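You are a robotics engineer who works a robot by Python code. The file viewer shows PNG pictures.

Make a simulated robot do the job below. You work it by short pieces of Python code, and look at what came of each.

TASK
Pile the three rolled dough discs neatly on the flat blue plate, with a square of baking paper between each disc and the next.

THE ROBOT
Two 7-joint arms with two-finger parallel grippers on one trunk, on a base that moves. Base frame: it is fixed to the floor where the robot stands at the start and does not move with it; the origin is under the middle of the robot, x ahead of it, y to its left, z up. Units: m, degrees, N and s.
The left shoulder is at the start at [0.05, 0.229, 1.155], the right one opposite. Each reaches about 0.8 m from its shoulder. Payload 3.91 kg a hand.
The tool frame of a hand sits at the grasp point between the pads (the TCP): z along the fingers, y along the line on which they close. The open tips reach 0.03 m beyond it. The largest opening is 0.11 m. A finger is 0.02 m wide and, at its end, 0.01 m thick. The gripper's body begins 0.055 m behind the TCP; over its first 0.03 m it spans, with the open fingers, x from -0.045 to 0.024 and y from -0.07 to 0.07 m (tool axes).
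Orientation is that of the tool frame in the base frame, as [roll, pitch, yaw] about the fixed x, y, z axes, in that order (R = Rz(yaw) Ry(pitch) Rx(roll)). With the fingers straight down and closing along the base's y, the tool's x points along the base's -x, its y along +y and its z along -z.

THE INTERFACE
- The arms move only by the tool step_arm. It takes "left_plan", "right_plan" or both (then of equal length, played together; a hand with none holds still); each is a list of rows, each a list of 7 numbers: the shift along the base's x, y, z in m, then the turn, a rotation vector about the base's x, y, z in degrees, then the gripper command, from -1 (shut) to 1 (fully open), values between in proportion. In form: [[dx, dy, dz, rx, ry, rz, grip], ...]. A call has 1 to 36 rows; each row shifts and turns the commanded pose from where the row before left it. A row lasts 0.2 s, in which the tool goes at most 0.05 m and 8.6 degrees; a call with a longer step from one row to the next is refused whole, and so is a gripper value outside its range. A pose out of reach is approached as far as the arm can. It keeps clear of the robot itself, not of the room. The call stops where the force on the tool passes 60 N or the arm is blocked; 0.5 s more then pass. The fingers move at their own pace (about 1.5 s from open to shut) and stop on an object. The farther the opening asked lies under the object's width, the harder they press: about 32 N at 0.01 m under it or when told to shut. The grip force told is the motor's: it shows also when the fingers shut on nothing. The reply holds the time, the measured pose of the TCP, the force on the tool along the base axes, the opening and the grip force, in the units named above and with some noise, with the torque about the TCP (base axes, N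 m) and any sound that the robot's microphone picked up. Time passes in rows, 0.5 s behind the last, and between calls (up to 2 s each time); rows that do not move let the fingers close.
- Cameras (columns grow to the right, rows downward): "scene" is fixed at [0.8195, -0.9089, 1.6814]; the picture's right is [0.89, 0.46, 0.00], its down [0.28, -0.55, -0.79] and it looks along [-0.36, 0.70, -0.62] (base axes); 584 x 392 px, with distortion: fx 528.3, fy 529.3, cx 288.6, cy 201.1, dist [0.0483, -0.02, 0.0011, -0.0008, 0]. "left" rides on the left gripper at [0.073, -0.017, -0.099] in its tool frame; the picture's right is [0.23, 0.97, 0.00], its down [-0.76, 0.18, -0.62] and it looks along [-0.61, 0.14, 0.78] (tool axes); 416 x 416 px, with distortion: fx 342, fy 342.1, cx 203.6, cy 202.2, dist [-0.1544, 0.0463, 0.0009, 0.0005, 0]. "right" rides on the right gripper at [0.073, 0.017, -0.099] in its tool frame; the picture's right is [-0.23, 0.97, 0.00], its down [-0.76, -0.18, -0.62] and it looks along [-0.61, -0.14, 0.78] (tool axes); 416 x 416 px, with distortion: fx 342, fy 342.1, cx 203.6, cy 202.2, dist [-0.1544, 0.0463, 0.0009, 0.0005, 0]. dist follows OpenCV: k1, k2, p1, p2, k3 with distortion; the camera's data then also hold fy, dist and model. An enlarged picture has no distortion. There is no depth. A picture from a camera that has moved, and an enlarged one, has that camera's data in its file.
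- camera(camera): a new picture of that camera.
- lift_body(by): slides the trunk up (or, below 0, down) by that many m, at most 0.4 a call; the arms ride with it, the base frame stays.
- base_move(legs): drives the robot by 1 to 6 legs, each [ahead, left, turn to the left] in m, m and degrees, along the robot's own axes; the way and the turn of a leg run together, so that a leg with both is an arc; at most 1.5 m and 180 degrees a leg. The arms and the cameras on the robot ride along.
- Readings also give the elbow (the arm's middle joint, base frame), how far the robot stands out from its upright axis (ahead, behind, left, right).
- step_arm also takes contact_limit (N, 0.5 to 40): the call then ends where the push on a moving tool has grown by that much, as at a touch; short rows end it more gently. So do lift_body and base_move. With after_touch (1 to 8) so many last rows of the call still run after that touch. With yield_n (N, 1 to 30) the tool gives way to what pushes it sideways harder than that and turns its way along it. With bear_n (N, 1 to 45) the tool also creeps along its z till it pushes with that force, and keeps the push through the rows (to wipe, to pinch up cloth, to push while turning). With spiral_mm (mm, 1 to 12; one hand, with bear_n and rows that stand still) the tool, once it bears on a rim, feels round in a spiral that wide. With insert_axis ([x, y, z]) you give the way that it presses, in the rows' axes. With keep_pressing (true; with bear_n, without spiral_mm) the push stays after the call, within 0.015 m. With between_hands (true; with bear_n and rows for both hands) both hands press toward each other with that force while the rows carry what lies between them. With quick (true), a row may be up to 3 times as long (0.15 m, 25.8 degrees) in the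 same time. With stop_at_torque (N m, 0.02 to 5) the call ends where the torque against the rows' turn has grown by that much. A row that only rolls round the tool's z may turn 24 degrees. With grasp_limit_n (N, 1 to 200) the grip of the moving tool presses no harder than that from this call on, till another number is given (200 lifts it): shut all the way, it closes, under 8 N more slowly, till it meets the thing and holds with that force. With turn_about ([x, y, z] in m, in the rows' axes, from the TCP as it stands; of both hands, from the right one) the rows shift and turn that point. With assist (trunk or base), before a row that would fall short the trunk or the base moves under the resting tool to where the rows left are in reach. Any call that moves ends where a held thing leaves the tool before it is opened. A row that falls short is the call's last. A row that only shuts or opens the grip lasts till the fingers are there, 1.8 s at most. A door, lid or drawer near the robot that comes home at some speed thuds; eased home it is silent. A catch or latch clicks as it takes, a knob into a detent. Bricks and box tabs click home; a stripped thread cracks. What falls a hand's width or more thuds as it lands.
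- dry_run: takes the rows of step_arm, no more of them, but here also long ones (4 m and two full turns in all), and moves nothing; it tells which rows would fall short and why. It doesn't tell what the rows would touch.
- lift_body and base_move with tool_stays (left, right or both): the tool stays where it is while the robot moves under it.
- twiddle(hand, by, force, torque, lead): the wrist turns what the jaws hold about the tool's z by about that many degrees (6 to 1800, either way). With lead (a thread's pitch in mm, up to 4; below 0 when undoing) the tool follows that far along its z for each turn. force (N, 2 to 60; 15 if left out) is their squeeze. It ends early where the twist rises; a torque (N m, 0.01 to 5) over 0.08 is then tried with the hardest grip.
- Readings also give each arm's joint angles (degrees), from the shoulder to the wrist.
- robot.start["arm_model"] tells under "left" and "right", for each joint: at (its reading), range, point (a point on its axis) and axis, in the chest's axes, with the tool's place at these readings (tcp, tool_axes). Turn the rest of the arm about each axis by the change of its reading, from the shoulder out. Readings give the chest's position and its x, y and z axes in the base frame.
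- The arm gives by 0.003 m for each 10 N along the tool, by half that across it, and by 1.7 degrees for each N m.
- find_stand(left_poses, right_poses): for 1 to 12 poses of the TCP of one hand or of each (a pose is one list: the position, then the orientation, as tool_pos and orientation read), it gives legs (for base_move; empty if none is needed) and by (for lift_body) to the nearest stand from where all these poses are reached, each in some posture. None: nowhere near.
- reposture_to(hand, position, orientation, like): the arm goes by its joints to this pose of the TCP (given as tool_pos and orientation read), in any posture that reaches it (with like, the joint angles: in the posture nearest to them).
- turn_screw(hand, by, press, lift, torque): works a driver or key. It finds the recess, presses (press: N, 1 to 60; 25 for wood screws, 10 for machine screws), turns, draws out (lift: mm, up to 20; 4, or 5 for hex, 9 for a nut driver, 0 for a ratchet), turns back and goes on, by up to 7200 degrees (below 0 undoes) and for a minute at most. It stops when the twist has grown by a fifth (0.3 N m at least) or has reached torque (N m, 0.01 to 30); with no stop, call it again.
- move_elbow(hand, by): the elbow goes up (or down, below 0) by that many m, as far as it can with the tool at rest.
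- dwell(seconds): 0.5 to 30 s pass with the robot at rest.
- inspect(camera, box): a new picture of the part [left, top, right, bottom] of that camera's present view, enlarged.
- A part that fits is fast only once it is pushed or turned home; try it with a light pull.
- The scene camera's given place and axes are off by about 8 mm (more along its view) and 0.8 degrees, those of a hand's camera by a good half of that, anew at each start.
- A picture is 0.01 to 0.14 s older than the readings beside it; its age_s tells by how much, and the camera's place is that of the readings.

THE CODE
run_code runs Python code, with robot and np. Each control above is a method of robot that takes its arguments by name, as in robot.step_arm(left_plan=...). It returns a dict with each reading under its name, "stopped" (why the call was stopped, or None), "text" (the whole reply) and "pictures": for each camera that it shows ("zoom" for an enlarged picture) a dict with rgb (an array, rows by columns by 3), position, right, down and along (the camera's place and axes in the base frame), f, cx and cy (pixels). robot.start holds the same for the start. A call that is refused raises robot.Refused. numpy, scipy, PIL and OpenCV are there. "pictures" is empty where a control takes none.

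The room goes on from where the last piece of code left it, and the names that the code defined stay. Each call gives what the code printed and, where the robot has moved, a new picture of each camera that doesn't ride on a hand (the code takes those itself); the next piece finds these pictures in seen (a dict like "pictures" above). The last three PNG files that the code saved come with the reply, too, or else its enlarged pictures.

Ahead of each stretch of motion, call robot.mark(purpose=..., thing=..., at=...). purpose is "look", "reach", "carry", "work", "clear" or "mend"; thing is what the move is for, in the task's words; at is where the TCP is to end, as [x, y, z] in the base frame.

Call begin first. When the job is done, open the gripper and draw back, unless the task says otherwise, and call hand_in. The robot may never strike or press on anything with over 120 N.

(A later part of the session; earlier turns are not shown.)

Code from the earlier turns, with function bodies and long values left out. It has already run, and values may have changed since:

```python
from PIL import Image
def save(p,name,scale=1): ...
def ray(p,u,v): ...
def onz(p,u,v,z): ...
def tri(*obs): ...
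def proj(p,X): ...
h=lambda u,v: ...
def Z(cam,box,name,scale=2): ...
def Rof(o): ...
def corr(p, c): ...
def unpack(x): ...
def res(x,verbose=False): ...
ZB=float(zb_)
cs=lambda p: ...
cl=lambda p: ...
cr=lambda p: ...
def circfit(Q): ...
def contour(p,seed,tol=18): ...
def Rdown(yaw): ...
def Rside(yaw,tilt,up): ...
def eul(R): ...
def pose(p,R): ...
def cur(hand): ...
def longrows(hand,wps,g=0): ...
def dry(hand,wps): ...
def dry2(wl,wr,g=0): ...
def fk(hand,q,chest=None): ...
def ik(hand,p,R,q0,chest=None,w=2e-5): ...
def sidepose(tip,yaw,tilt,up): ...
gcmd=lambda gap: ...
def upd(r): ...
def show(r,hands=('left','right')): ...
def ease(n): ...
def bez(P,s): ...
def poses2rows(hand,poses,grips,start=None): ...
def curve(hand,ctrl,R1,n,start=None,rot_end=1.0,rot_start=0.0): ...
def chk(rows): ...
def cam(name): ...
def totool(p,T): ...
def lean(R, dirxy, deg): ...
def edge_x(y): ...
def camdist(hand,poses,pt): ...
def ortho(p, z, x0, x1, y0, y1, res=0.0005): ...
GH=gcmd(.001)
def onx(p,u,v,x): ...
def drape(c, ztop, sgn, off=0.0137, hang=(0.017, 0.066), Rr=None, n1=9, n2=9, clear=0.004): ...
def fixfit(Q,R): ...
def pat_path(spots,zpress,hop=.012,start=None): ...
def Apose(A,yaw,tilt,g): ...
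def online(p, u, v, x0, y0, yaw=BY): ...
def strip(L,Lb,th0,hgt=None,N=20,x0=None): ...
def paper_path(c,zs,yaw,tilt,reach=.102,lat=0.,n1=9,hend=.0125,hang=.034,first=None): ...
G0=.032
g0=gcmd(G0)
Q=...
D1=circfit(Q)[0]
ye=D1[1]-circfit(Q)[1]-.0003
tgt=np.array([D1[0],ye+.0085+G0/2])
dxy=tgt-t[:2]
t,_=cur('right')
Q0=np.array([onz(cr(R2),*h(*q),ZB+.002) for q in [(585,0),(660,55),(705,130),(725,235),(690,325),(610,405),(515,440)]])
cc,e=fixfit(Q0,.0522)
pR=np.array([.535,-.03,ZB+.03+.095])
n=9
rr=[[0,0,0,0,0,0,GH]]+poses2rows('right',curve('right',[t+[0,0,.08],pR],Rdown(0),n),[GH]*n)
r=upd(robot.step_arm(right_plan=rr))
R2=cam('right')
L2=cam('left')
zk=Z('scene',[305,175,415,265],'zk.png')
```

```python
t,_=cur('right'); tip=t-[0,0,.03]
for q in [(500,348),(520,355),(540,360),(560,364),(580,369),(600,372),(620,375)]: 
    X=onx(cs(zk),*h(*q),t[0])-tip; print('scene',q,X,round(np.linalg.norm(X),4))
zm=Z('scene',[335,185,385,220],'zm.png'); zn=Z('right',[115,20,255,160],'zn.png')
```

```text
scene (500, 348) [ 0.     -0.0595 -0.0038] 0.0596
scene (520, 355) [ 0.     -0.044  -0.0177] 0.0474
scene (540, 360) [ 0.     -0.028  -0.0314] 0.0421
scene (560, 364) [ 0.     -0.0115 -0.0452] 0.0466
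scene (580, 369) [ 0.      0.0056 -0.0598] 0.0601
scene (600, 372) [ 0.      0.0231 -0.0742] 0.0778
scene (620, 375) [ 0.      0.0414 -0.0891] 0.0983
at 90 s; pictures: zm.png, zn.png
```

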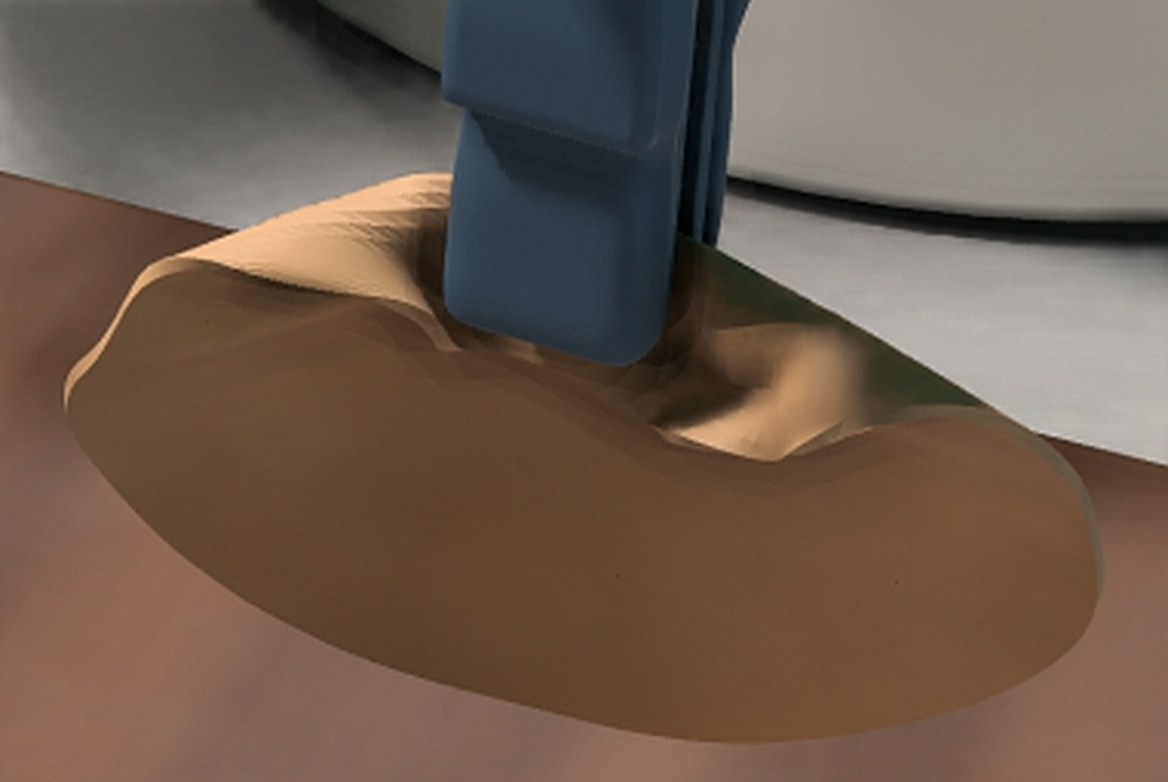

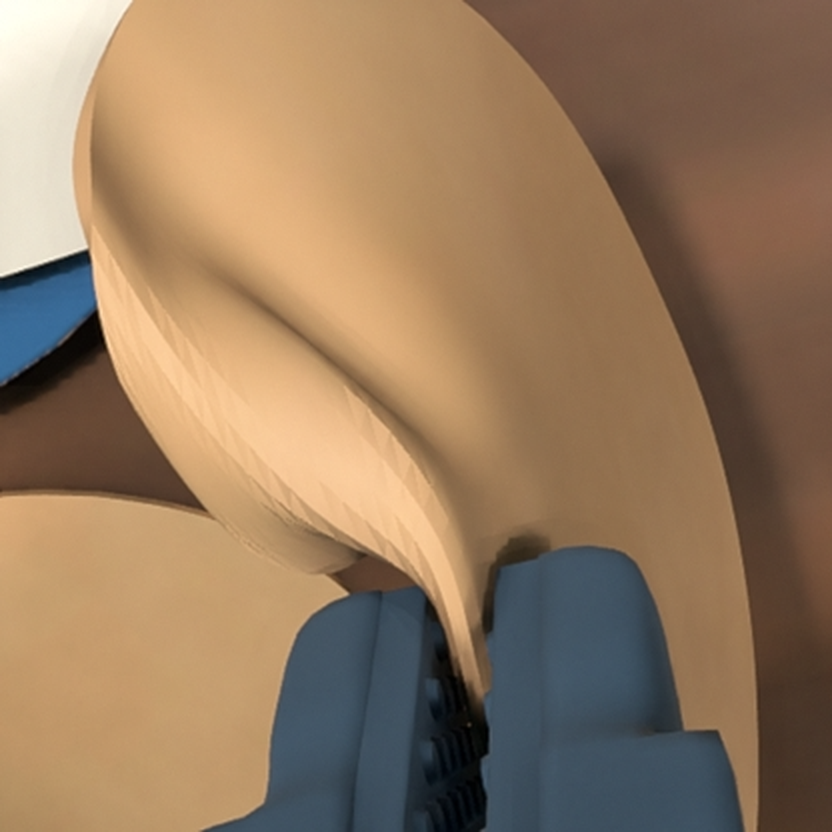

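```python
def drape2(c,ztop,sgn,off,hang,Rr,n1=7,n2=8,ax=np.array([0,1.,0])):
    C=np.r_[c,ztop+.03]
    a=C+ax*(-sgn*.0545+sgn*hang[0])+[0,0,hang[1]+.003]
    b=C+ax*sgn*(off+.0005)+[0,0,.013]
    e=C+ax*sgn*(off-.0005)+[0,0,.0045]
    r0,_=cur('right')
    P1=curve('right',[[(r0[0]+a[0])/2,(r0[1]+a[1])/2,max(r0[2],a[2]+.008)],a-ax*sgn*.003+[0,0,.010],a],Rr,n1)
    P2=curve('right',[(a+b)/2+ax*sgn*.003+[0,0,.002],b],Rr,n2,start=P1[-1])
    return P1+P2+[((b+e)/2,Rr),(e,Rr),(e,Rr)]
CP=np.array([.4655,-.1058])
PP=drape2(CP,.8735,-1,.0137,(.012,.065),Rdown(0))
rr=poses2rows('right',PP,[GH]*len(PP))
print(chk(rr),robot.dry_run(right_plan=rr)['text'])
robot.mark(purpose='carry',thing='rolled dough disc',at=[float(v) for v in PP[-1][0]])
r=upd(robot.step_arm(right_plan=rr,grasp_limit_n=12)); show(r,['right']); print(PP[-1][0])
R2=cam('right'); save(R2,'r2.png',2); L2=cam('left'); save(L2,'l2.png',2)
zk=Z('scene',[275,205,365,275],'zk.png')
```

```text
(0.0174, 0.02) every row is in reach
t 93.4 stopped: None
right pos [0.467, -0.1182, 0.9056] ori [-179.8, -0.4, 179.9] F [-0.7, 1.1, -0.2] M [0.01, 0.0, 0.05] gap 0.0038 gf 14.3 q [85.8, 32.4, -95.2, 96.5, -94.2, 83.2, -115.4]
[ 0.4655 -0.119   0.908 ]
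at 93 s; pictures: scene, r2.png, l2.png, zk.png
```

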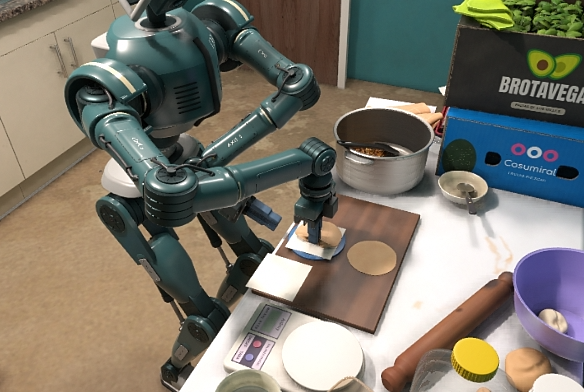

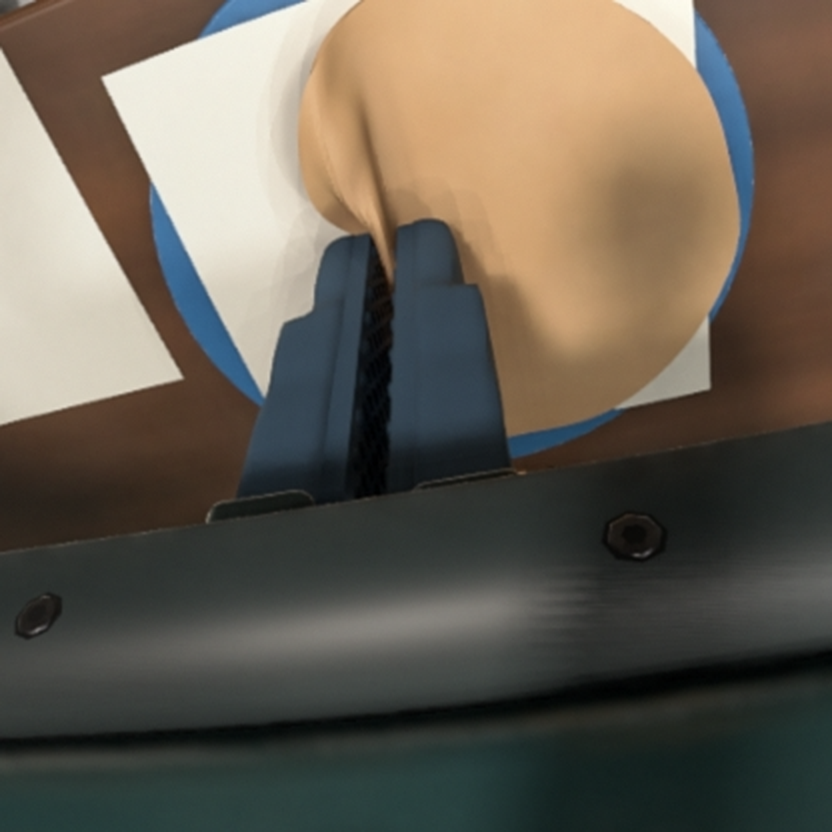

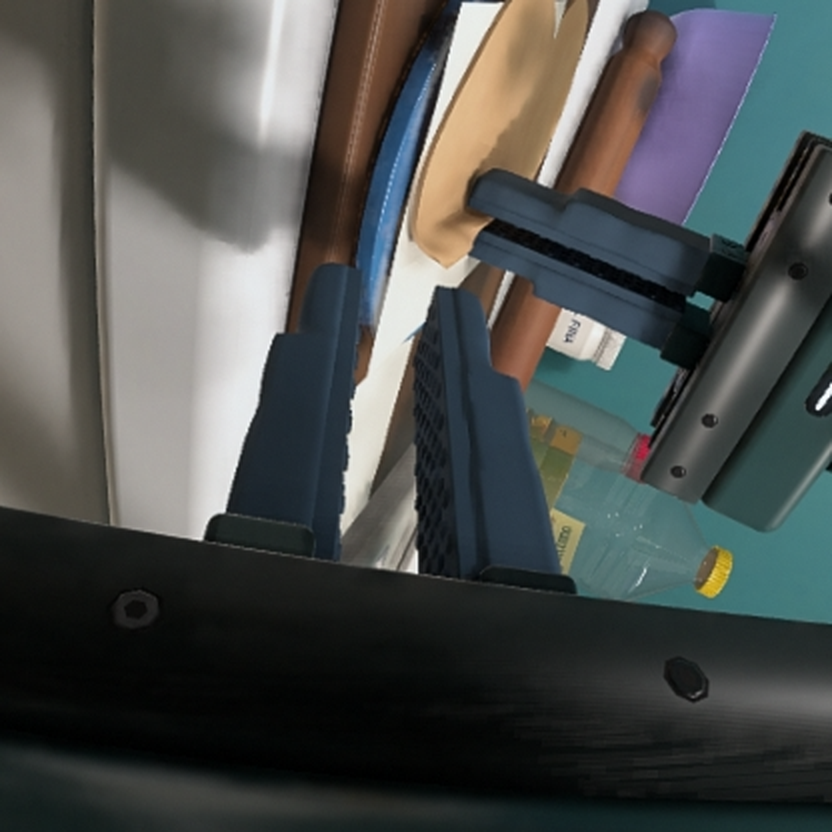

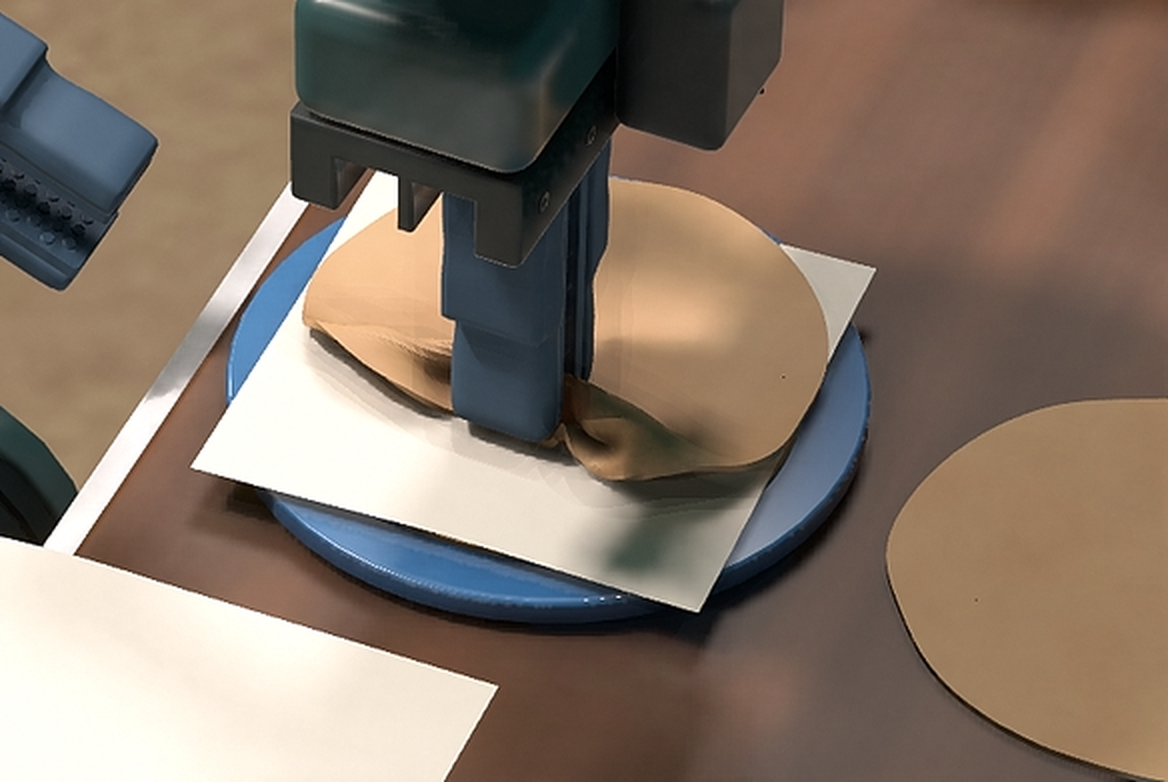

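```python
Q0=np.array([onz(cr(R2),*h(*q),.8765) for q in [(615,0),(690,60),(725,130),(740,215),(715,305),(650,380),(590,417),(510,436)]]); cc,e=fixfit(Q0,.0522); print('disc centre',cc,e,Q0[:,1].max())
print('paper',[onz(cr(R2),*h(*q),.8735) for q in [(102,77),(711,388)]])
print('plate',circfit([onz(cr(R2),*h(*q),.870) for q in [(150,205),(175,300),(255,403),(200,35),(753,190),(735,80),(700,10),(600,425),(520,455)]])[:2])
Qs=np.array([onz(cs(zk),*h(*q),.8765) for q in [(620,178),(700,195),(780,245),(828,340),(800,425)]]); print(fixfit(Qs,.0522))
zm=Z('scene',[292,227,342,260],'zm.png'); zn=Z('right',[125,10,245,130],'zn.png'); zl=Z('left',[185,70,265,150],'zl.png')
```

```text
disc centre [ 0.464  -0.1008] [-0.001  -0.0005 -0.0007  0.0005  0.0011  0.0004 -0.0001 -0.0021] -0.04813711557336215
paper [array([ 0.4145, -0.1607,  0.8735]), array([ 0.5125, -0.0514,  0.8735])]
plate (array([ 0.4647, -0.1058]), np.float64(0.06299300426674954))
(array([ 0.4673, -0.1004]), array([-0.0011,  0.0005,  0.0006,  0.0001, -0.0007]))
at 93 s; pictures: zm.png, zn.png, zl.png
```

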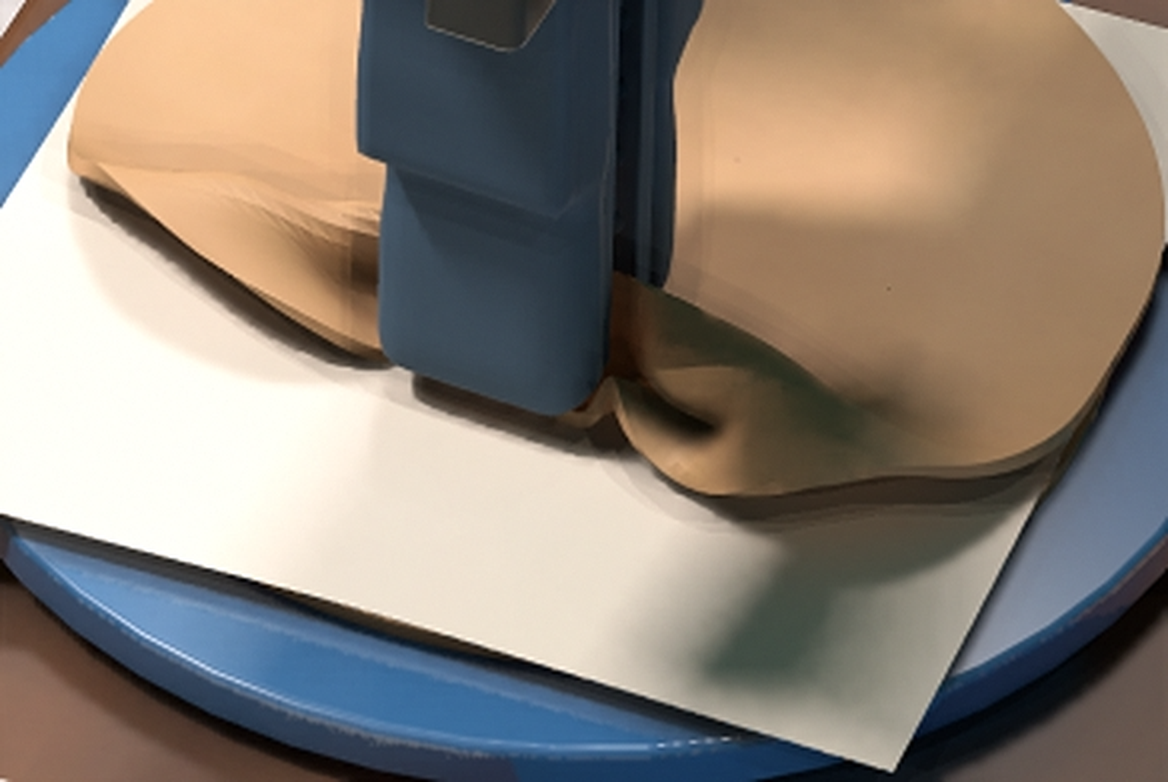

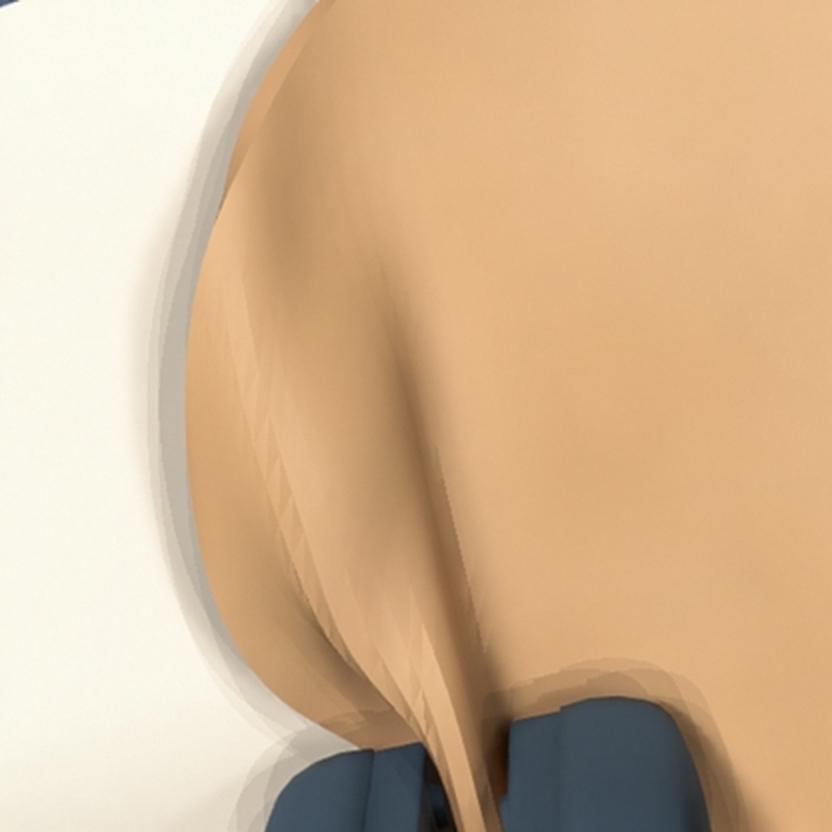

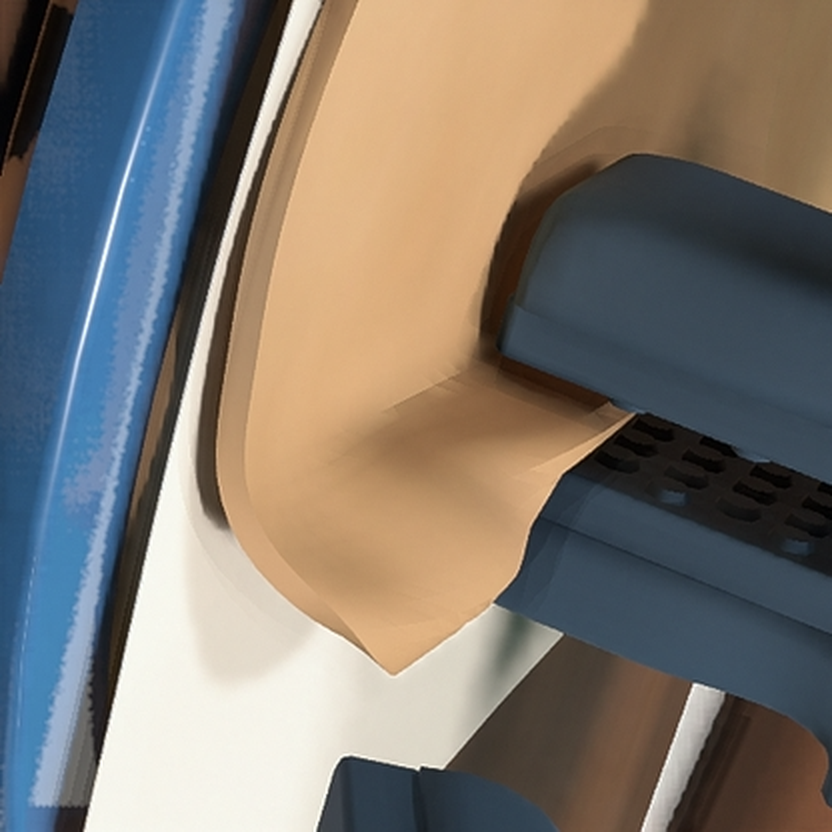

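```python
t,_=cur('right')
robot.mark(purpose='carry',thing='rolled dough disc',at=[float(t[0]),float(t[1]-.0045),.905])
rr=[[0,-.001,.003,0,0,0,GH],[-.0005,-.003,.001,0,0,0,GH],[0,-.002,0,0,0,0,GH],[0,.001,-.002,0,0,0,GH],[0,.0005,-.002,0,0,0,GH]]
r=upd(robot.step_arm(right_plan=rr)); show(r,['right'])
robot.mark(purpose='work',thing='rolled dough disc',at=[float(t[0]),float(t[1]-.018),.904])
r=upd(robot.step_arm(right_plan=[[0,0,0,0,0,0,GH]]*4,bear_n=6,keep_pressing=True)); show(r,['right'])
R2=cam('right'); save(R2,'r2.png',2)
zm=Z('scene',[292,227,342,260],'zm.png'); zk=Z('scene',[275,205,365,275],'zk.png')
```

```text
t 94.8 stopped: None
right pos [0.4656, -0.1214, 0.9057] ori [-179.8, -0.3, 179.9] F [-0.5, -0.4, -0.1] M [-0.03, 0.0, 0.06] gap 0.0038 gf 14.2 q [85.8, 33.3, -95.1, 97.4, -94.3, 83.3, -115.3]
t 95.8 stopped: None
right pos [0.4642, -0.1224, 0.9036] ori [-179.9, -0.2, 180.0] F [-0.3, -0.9, 6.4] M [-0.01, -0.03, -0.01] gap 0.0038 gf 13.9 q [85.5, 33.2, -95.3, 97.2, -94.7, 82.9, -115.4]
at 96 s; pictures: scene, r2.png, zm.png, zk.png
```

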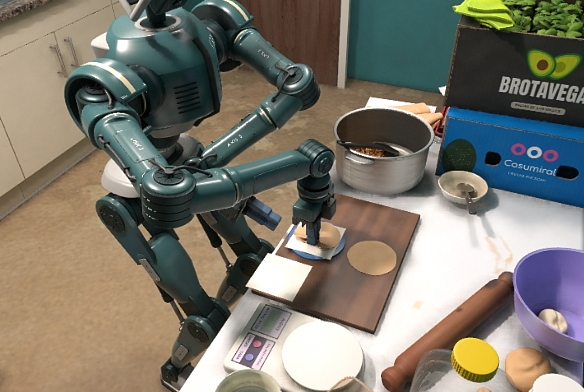

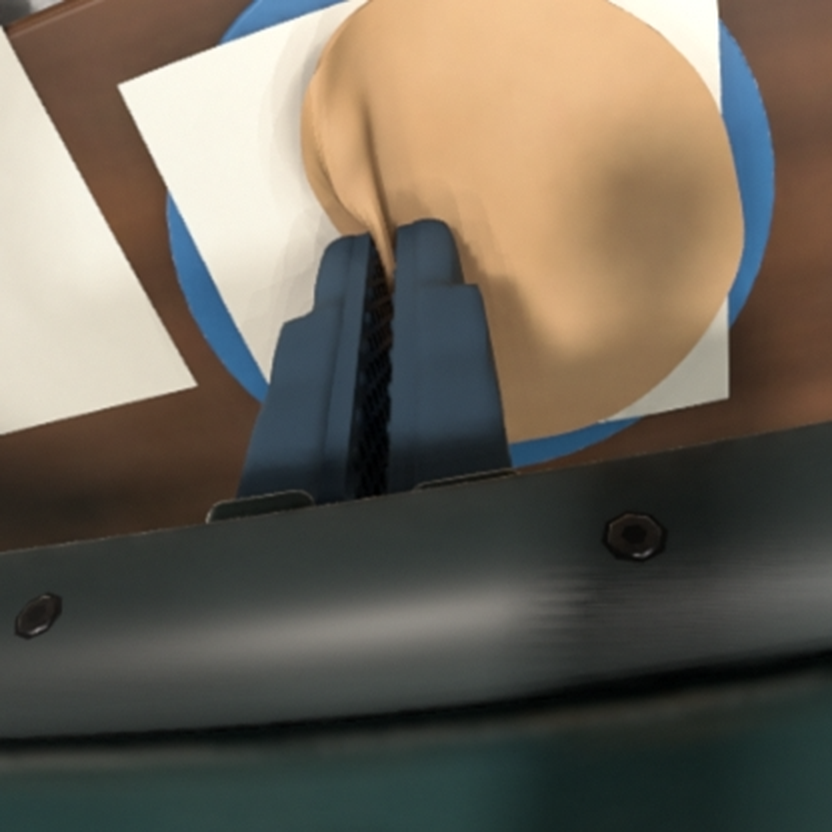

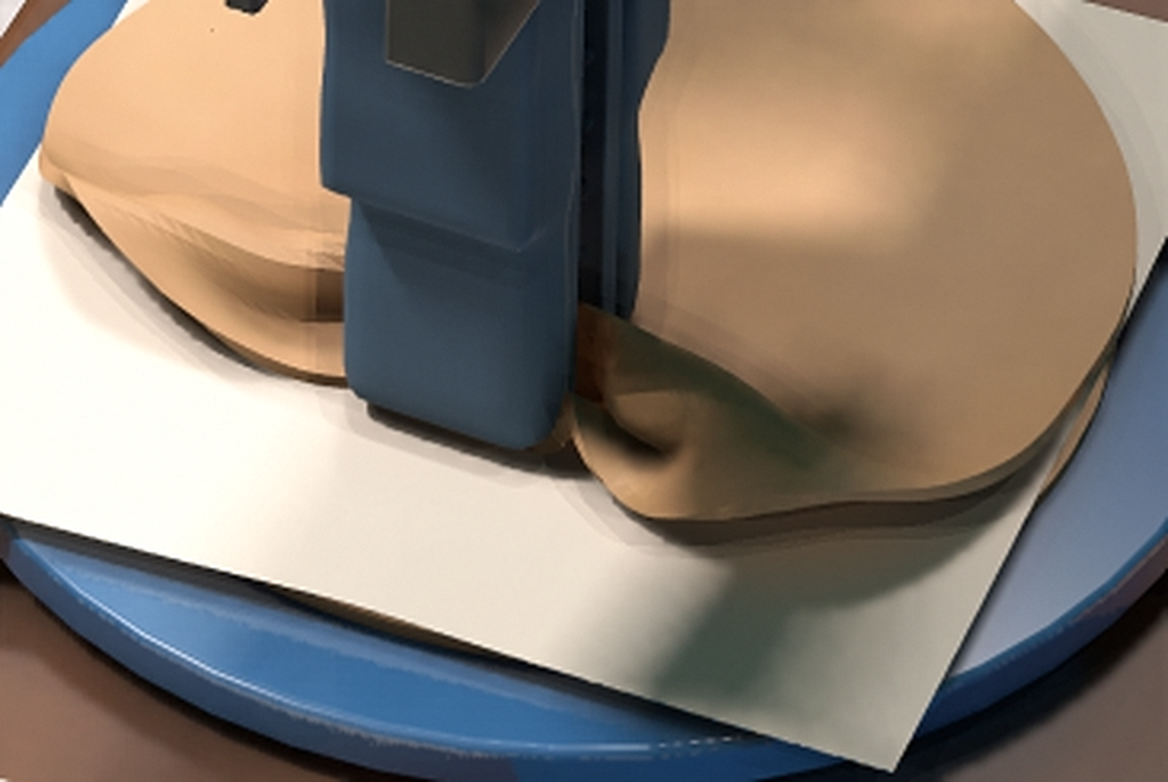

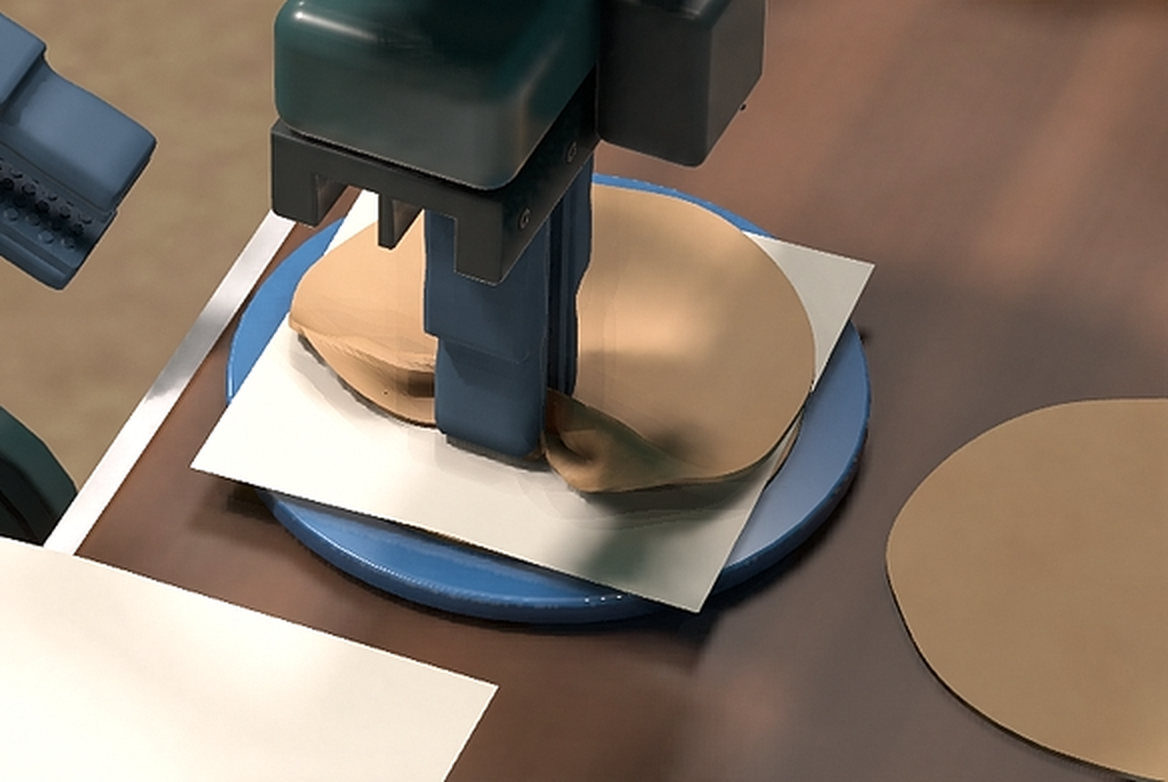

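```python
rr=[[0,-.0022,0,0,0,0,gcmd(g)] for g in (.008,.0125,.017)]
r=upd(robot.step_arm(right_plan=rr,bear_n=6,keep_pressing=True)); show(r,['right'])
R2=cam('right'); save(R2,'r2.png',2)
zm=Z('scene',[292,227,342,260],'zm.png')
```

```text
t 96.8 stopped: None
right pos [0.4638, -0.1274, 0.9032] ori [179.7, 0.3, -180.0] F [0.8, 2.7, 5.8] M [0.08, -0.04, 0.0] gap 0.017 gf 0.0 q [85.4, 34.4, -95.2, 98.1, -95.0, 82.4, -115.8]
at 97 s; pictures: scene, r2.png, zm.png
```

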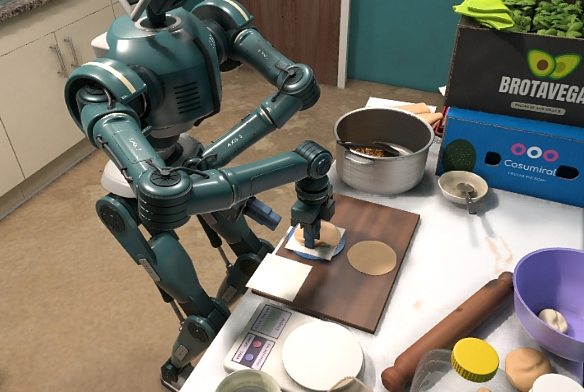

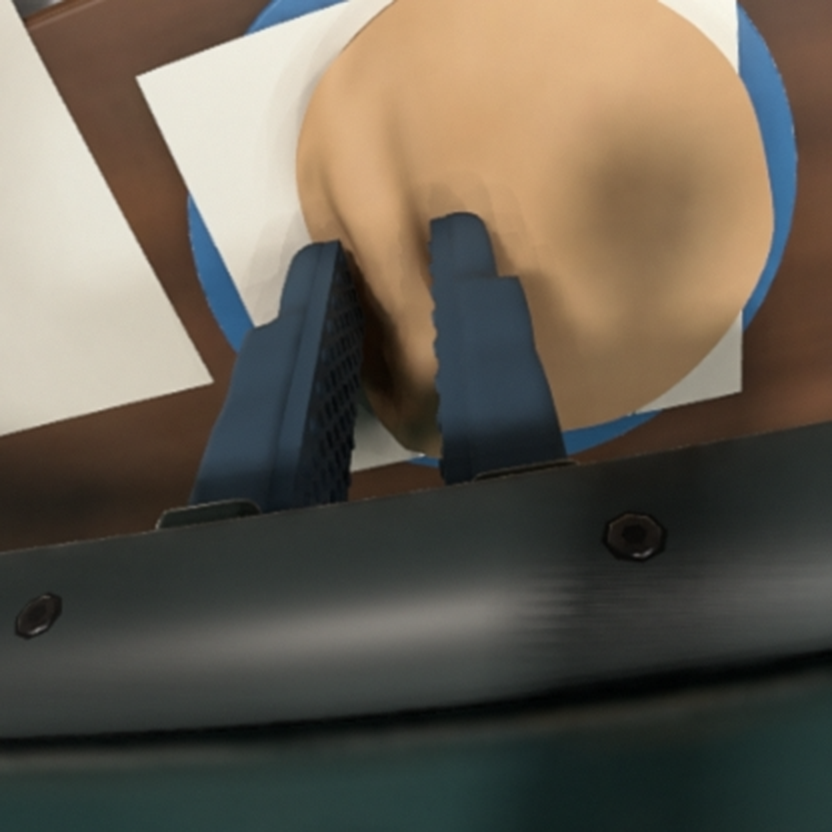

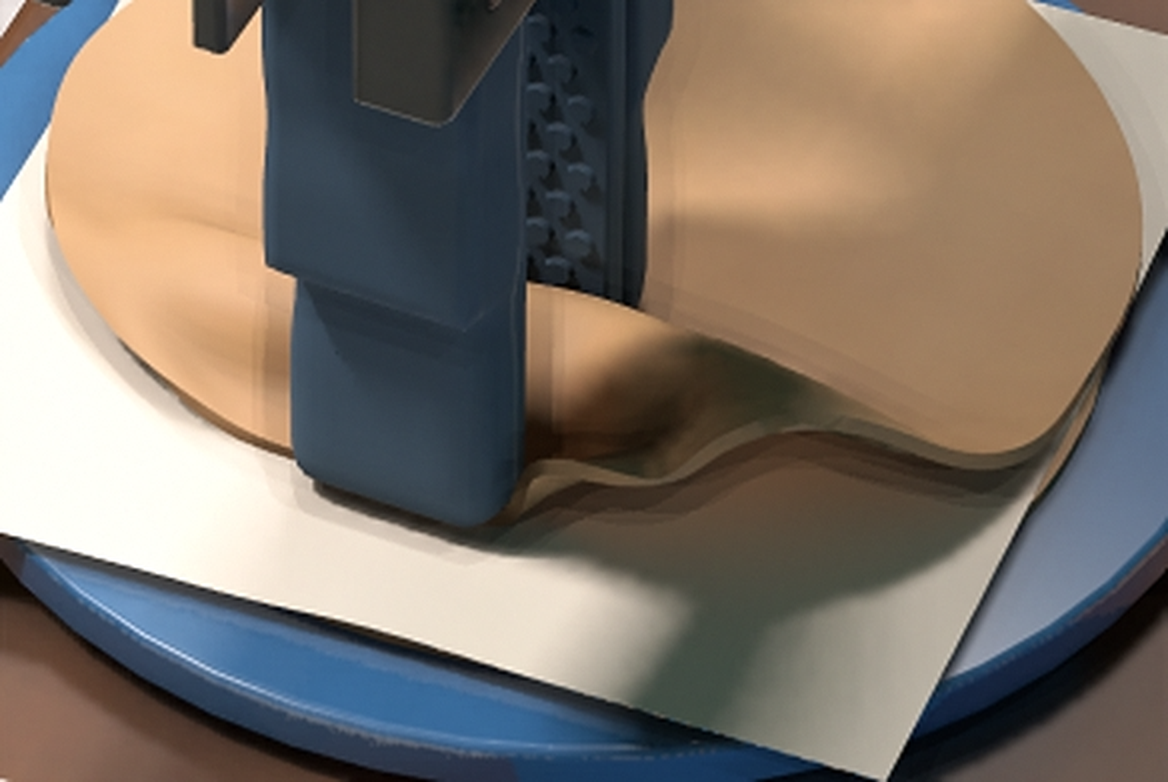

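```python
rr=[[0,-.002,0,0,0,0,gcmd(g)] for g in (.0213,.0256,.030)]
r=upd(robot.step_arm(right_plan=rr,bear_n=6,keep_pressing=True)); show(r,['right'])
R2=cam('right'); save(R2,'r2.png',2)
zk=Z('scene',[275,205,365,275],'zk.png'); zl=Z('left',[160,0,320,160],'zl.png')
```

```text
t 98.2 stopped: None
right pos [0.4645, -0.134, 0.9031] ori [179.8, 0.2, 179.9] F [-0.6, 1.0, 6.0] M [0.03, -0.01, 0.01] gap 0.0296 gf 0.0 q [85.5, 35.3, -95.2, 98.2, -94.9, 82.5, -116.5]
at 98 s; pictures: scene, r2.png, zk.png, zl.png
```

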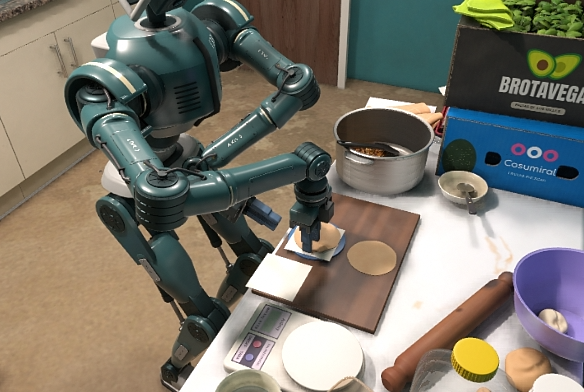

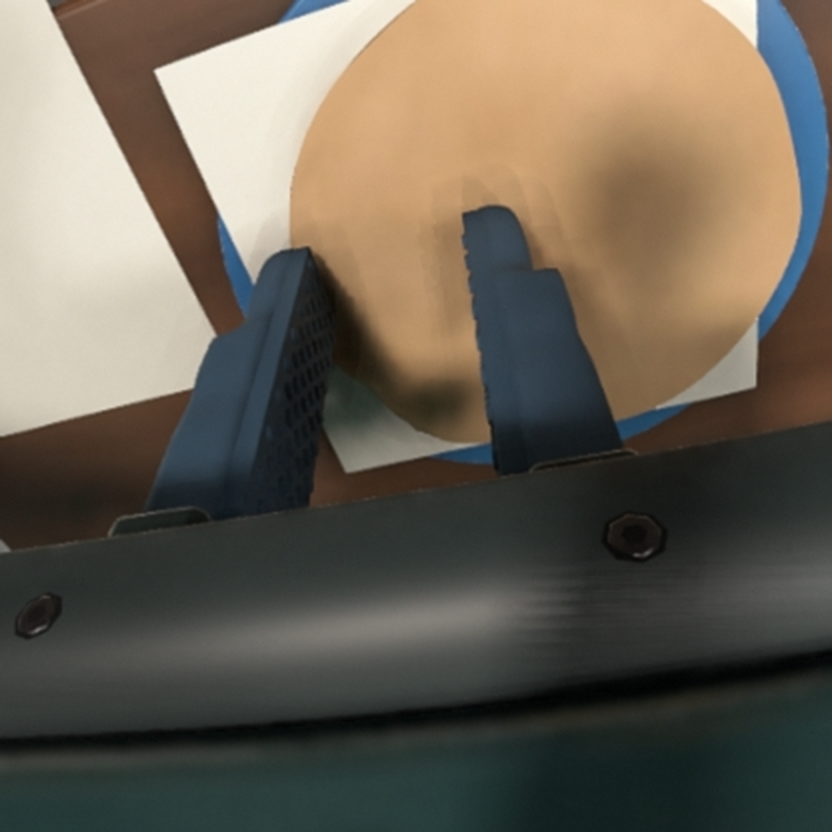

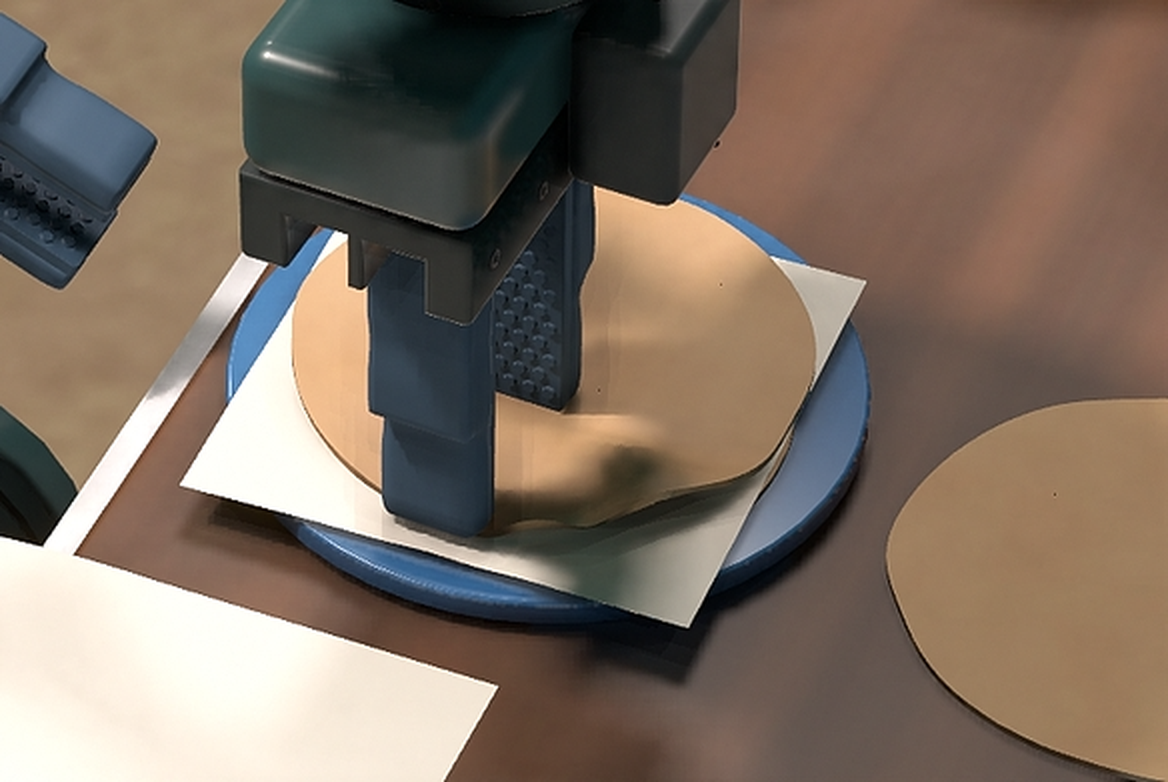

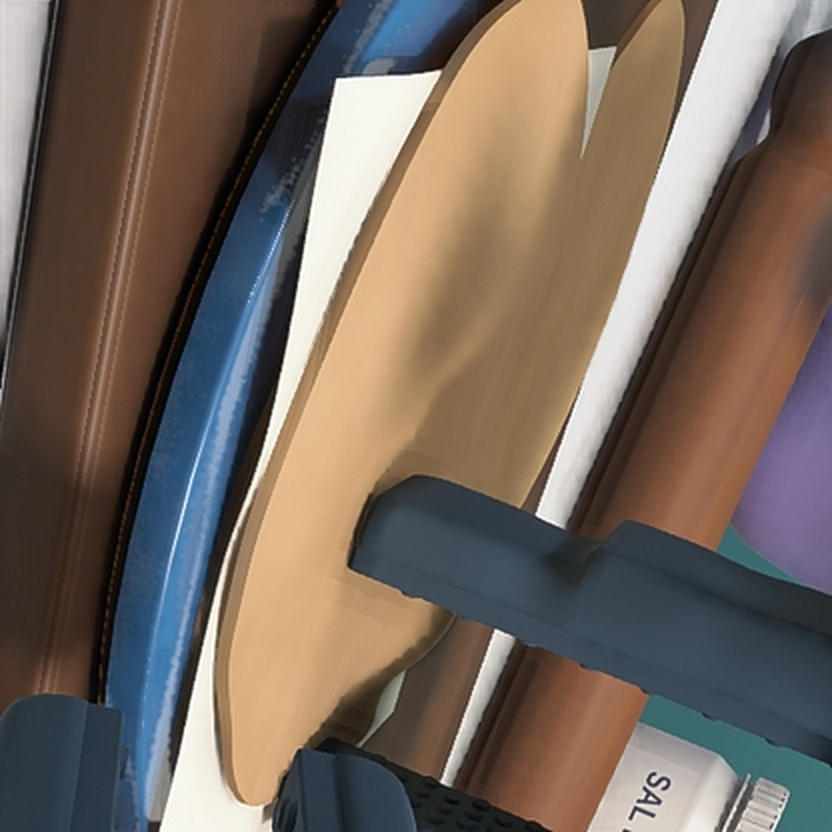

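```python
Q0=np.array([onz(cr(R2),*h(*q),.8765) for q in [(700,0),(760,55),(788,130),(801,215),(780,295),(730,355),(660,405),(480,442),(415,0),(340,80),(295,165),(290,235),(340,368),(400,415)]]); print(Q0[:,:2]); print('disc',circfit(Q0))
Pp=np.array([onz(cr(R2),*h(*q),.8735) for q in [(154,69),(345,473),(756,386)]]); print('paper R',Pp,(Pp[0]+Pp[2])/2)
Pp=np.array([onz(cs(zk),*h(*q),.8735) for q in [(180,486),(689,628),(866,281)]]); print('paper S',Pp,(Pp[0]+Pp[2])/2)
print('plate',circfit([onz(cr(R2),*h(*q),.870) for q in [(218,220),(243,315),(282,20),(828,150),(810,55),(778,0),(810,255),(760,340),(670,415),(470,463)]])[:2])
```

```text
[[ 0.4258 -0.0721]
 [ 0.4367 -0.0615]
 [ 0.4513 -0.0555]
 [ 0.4694 -0.0514]
 [ 0.4878 -0.0541]
 [ 0.5017 -0.0644]
 [ 0.5129 -0.0806]
 [ 0.5146 -0.1245]
 [ 0.4165 -0.1185]
 [ 0.4261 -0.1339]
 [ 0.4388 -0.1462]
 [ 0.4521 -0.1517]
 [ 0.4853 -0.1513]
 [ 0.5017 -0.1415]]
disc (array([ 0.4672, -0.103 ]), np.float64(0.051637737672945626), array([-0.    , -0.0001, -0.0015,  0.0001,  0.0014,  0.0001, -0.0007,
        0.0004,  0.0013, -0.0003,  0.    , -0.0007, -0.0001,  0.    ]))
paper R [[ 0.4163 -0.1659  0.8735]
 [ 0.52   -0.1606  0.8735]
 [ 0.5151 -0.056   0.8735]] [ 0.4657 -0.1109  0.8735]
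paper S [[ 0.4163 -0.1679  0.8735]
 [ 0.5201 -0.1607  0.8735]
 [ 0.5134 -0.0548  0.8735]] [ 0.4649 -0.1114  0.8735]
plate (array([ 0.4675, -0.1065]), np.float64(0.06350901433361841))
at 98 s; pictures: none, as the robot has not moved
```

```python
g33=gcmd(.0332)
r=upd(robot.step_arm(right_plan=[[0,-.0015,0,0,0,0,g33],[0,0,0,0,0,0,g33]],bear_n=6,keep_pressing=True)); show(r,['right'])
t,_=cur('right')
rr=[[0,.0008,.004,0,0,0,g33],[0,0,.008,0,0,0,g33],[.003,0,.012,0,0,0,g33],[.008,0,.012,0,0,0,g33]]
robot.mark(purpose='clear',thing='rolled dough disc',at=[float(v) for v in t+np.array(rr)[:,:3].sum(0)])
r=upd(robot.step_arm(right_plan=rr)); show(r,['right'])
R2=cam('right'); save(R2,'r2.png',2)
zk=Z('scene',[275,205,365,275],'zk.png'); zl=Z('left',[150,0,330,180],'zl.png')
```

```text
t 98.8 stopped: None
right pos [0.4653, -0.1348, 0.9028] ori [179.6, 0.4, 180.0] F [-0.8, 1.3, 5.4] M [0.01, 0.04, -0.01] gap 0.0331 gf 0.0 q [85.4, 35.6, -95.2, 98.4, -94.9, 82.3, -116.7]
t 100.1 stopped: None
right pos [0.4771, -0.1368, 0.9361] ori [179.8, 0.1, 180.0] F [-0.5, 0.3, 0.1] M [-0.01, -0.02, -0.01] gap 0.0333 gf 0.1 q [88.5, 35.0, -93.1, 96.4, -91.7, 86.0, -118.4]
at 100 s; pictures: scene, r2.png, zk.png, zl.png
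```

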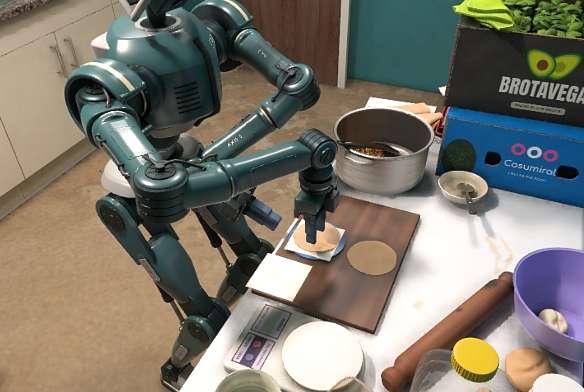

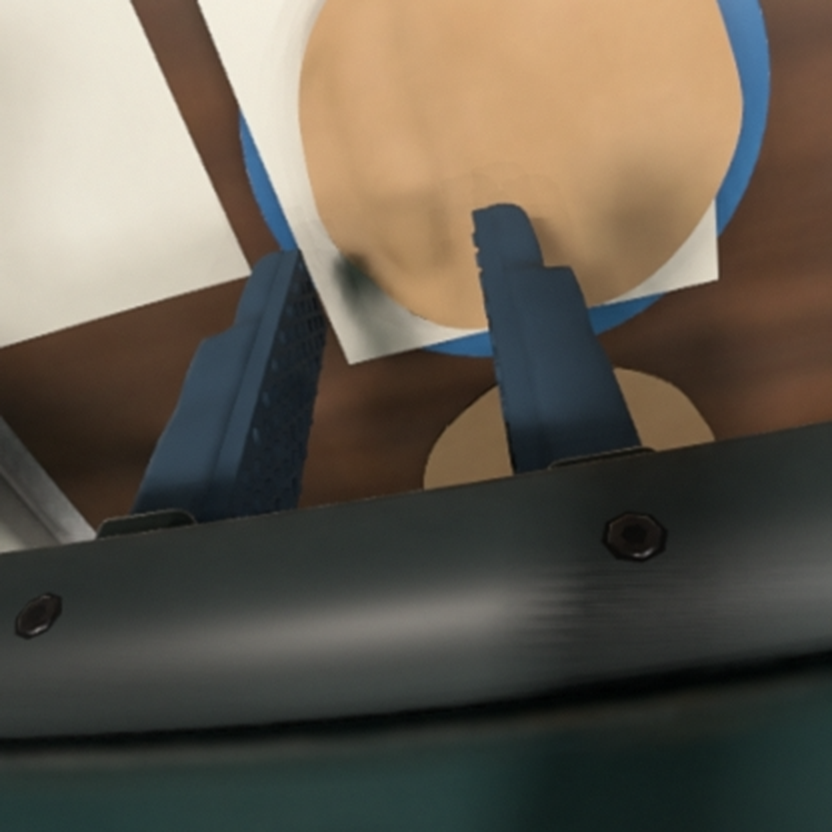

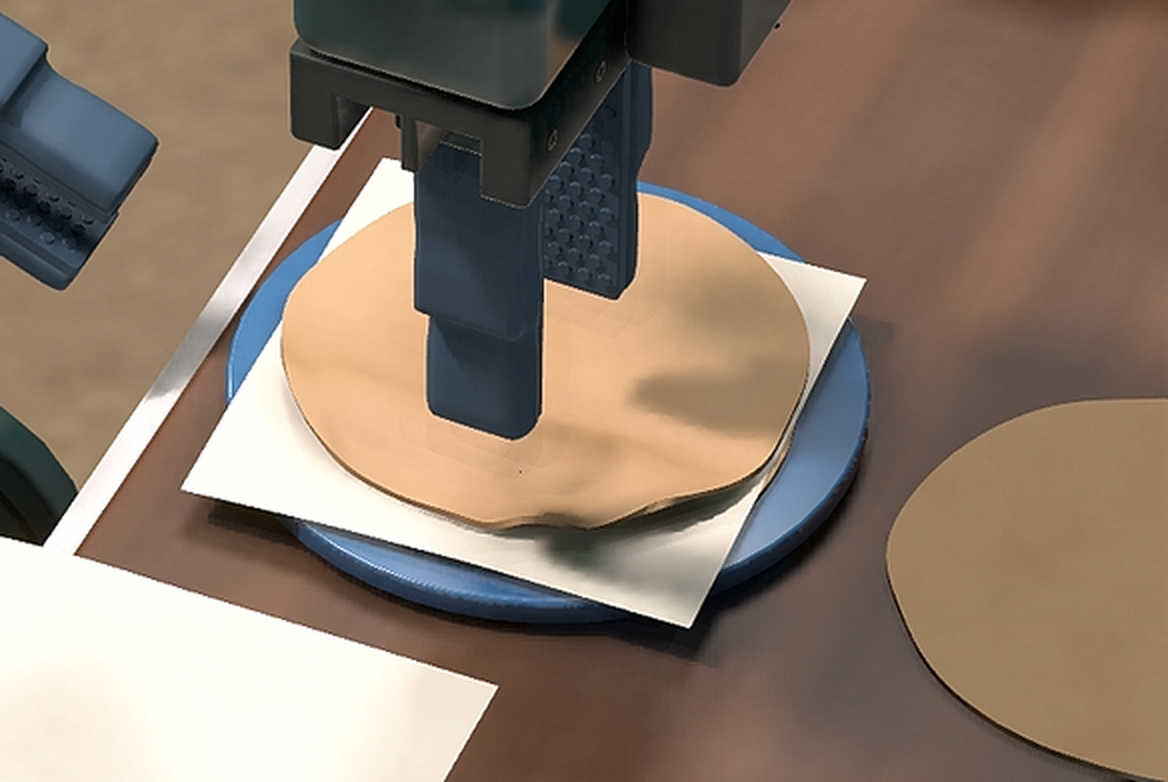

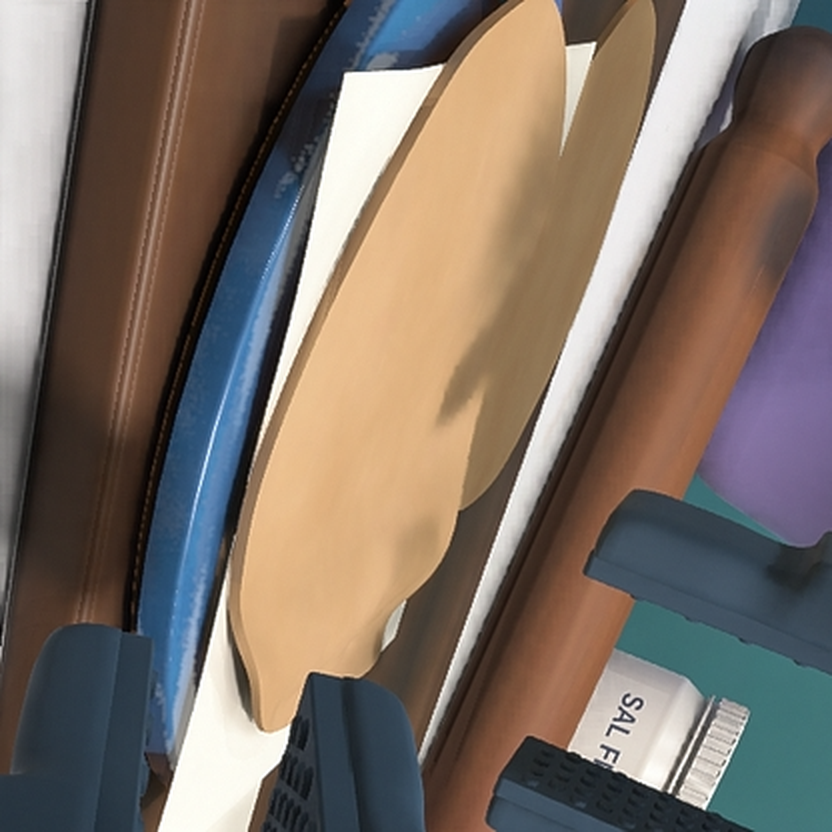

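```python
Q0=np.array([onz(cr(R2),*h(*q),.8765) for q in [(718,0),(735,55),(743,110),(728,175),(690,235),(640,283),(592,304),(470,329),(420,318),(370,275),(330,235),(308,180),(299,110),(305,50),(327,0)]]); print(Q0[:,:2]); print('disc',circfit(Q0))
Pp=np.array([onz(cr(R2),*h(*q),.8735) for q in [(198,0),(351,365),(718,279)]]); print('paper R',Pp)
print('plate',circfit([onz(cr(R2),*h(*q),.870) for q in [(240,120),(255,195),(283,249),(770,80),(760,10),(755,165),(718,235),(660,298),(600,333),(470,357)]])[:2])
im,xs,ys=ortho(cr(R2),.875,.40,.54,-.19,-.03,.0002); Image.fromarray(im).save('o.png')
```

```text
[[ 0.4425 -0.0589]
 [ 0.4546 -0.055 ]
 [ 0.4673 -0.0529]
 [ 0.4826 -0.056 ]
 [ 0.4969 -0.0654]
 [ 0.5083 -0.0786]
 [ 0.512  -0.0916]
 [ 0.5126 -0.1247]
 [ 0.5061 -0.1371]
 [ 0.4906 -0.1468]
 [ 0.4775 -0.1535]
 [ 0.4626 -0.1545]
 [ 0.4464 -0.1515]
 [ 0.4344 -0.1463]
 [ 0.4259 -0.1389]]
disc (array([ 0.4645, -0.1045]), np.float64(0.05097025449953823), array([-0.0003, -0.0005,  0.0007,  0.0007, -0.0002, -0.0001, -0.0018,
        0.0012,  0.0019, -0.0013, -0.0002, -0.0009, -0.0006,  0.0006,
        0.0008]))
paper R [[ 0.419  -0.1658  0.8735]
 [ 0.5188 -0.1601  0.8735]
 [ 0.5133 -0.0565  0.8735]]
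plate (array([ 0.4661, -0.107 ]), np.float64(0.06307171402190112))
at 100 s; pictures: o.png
```

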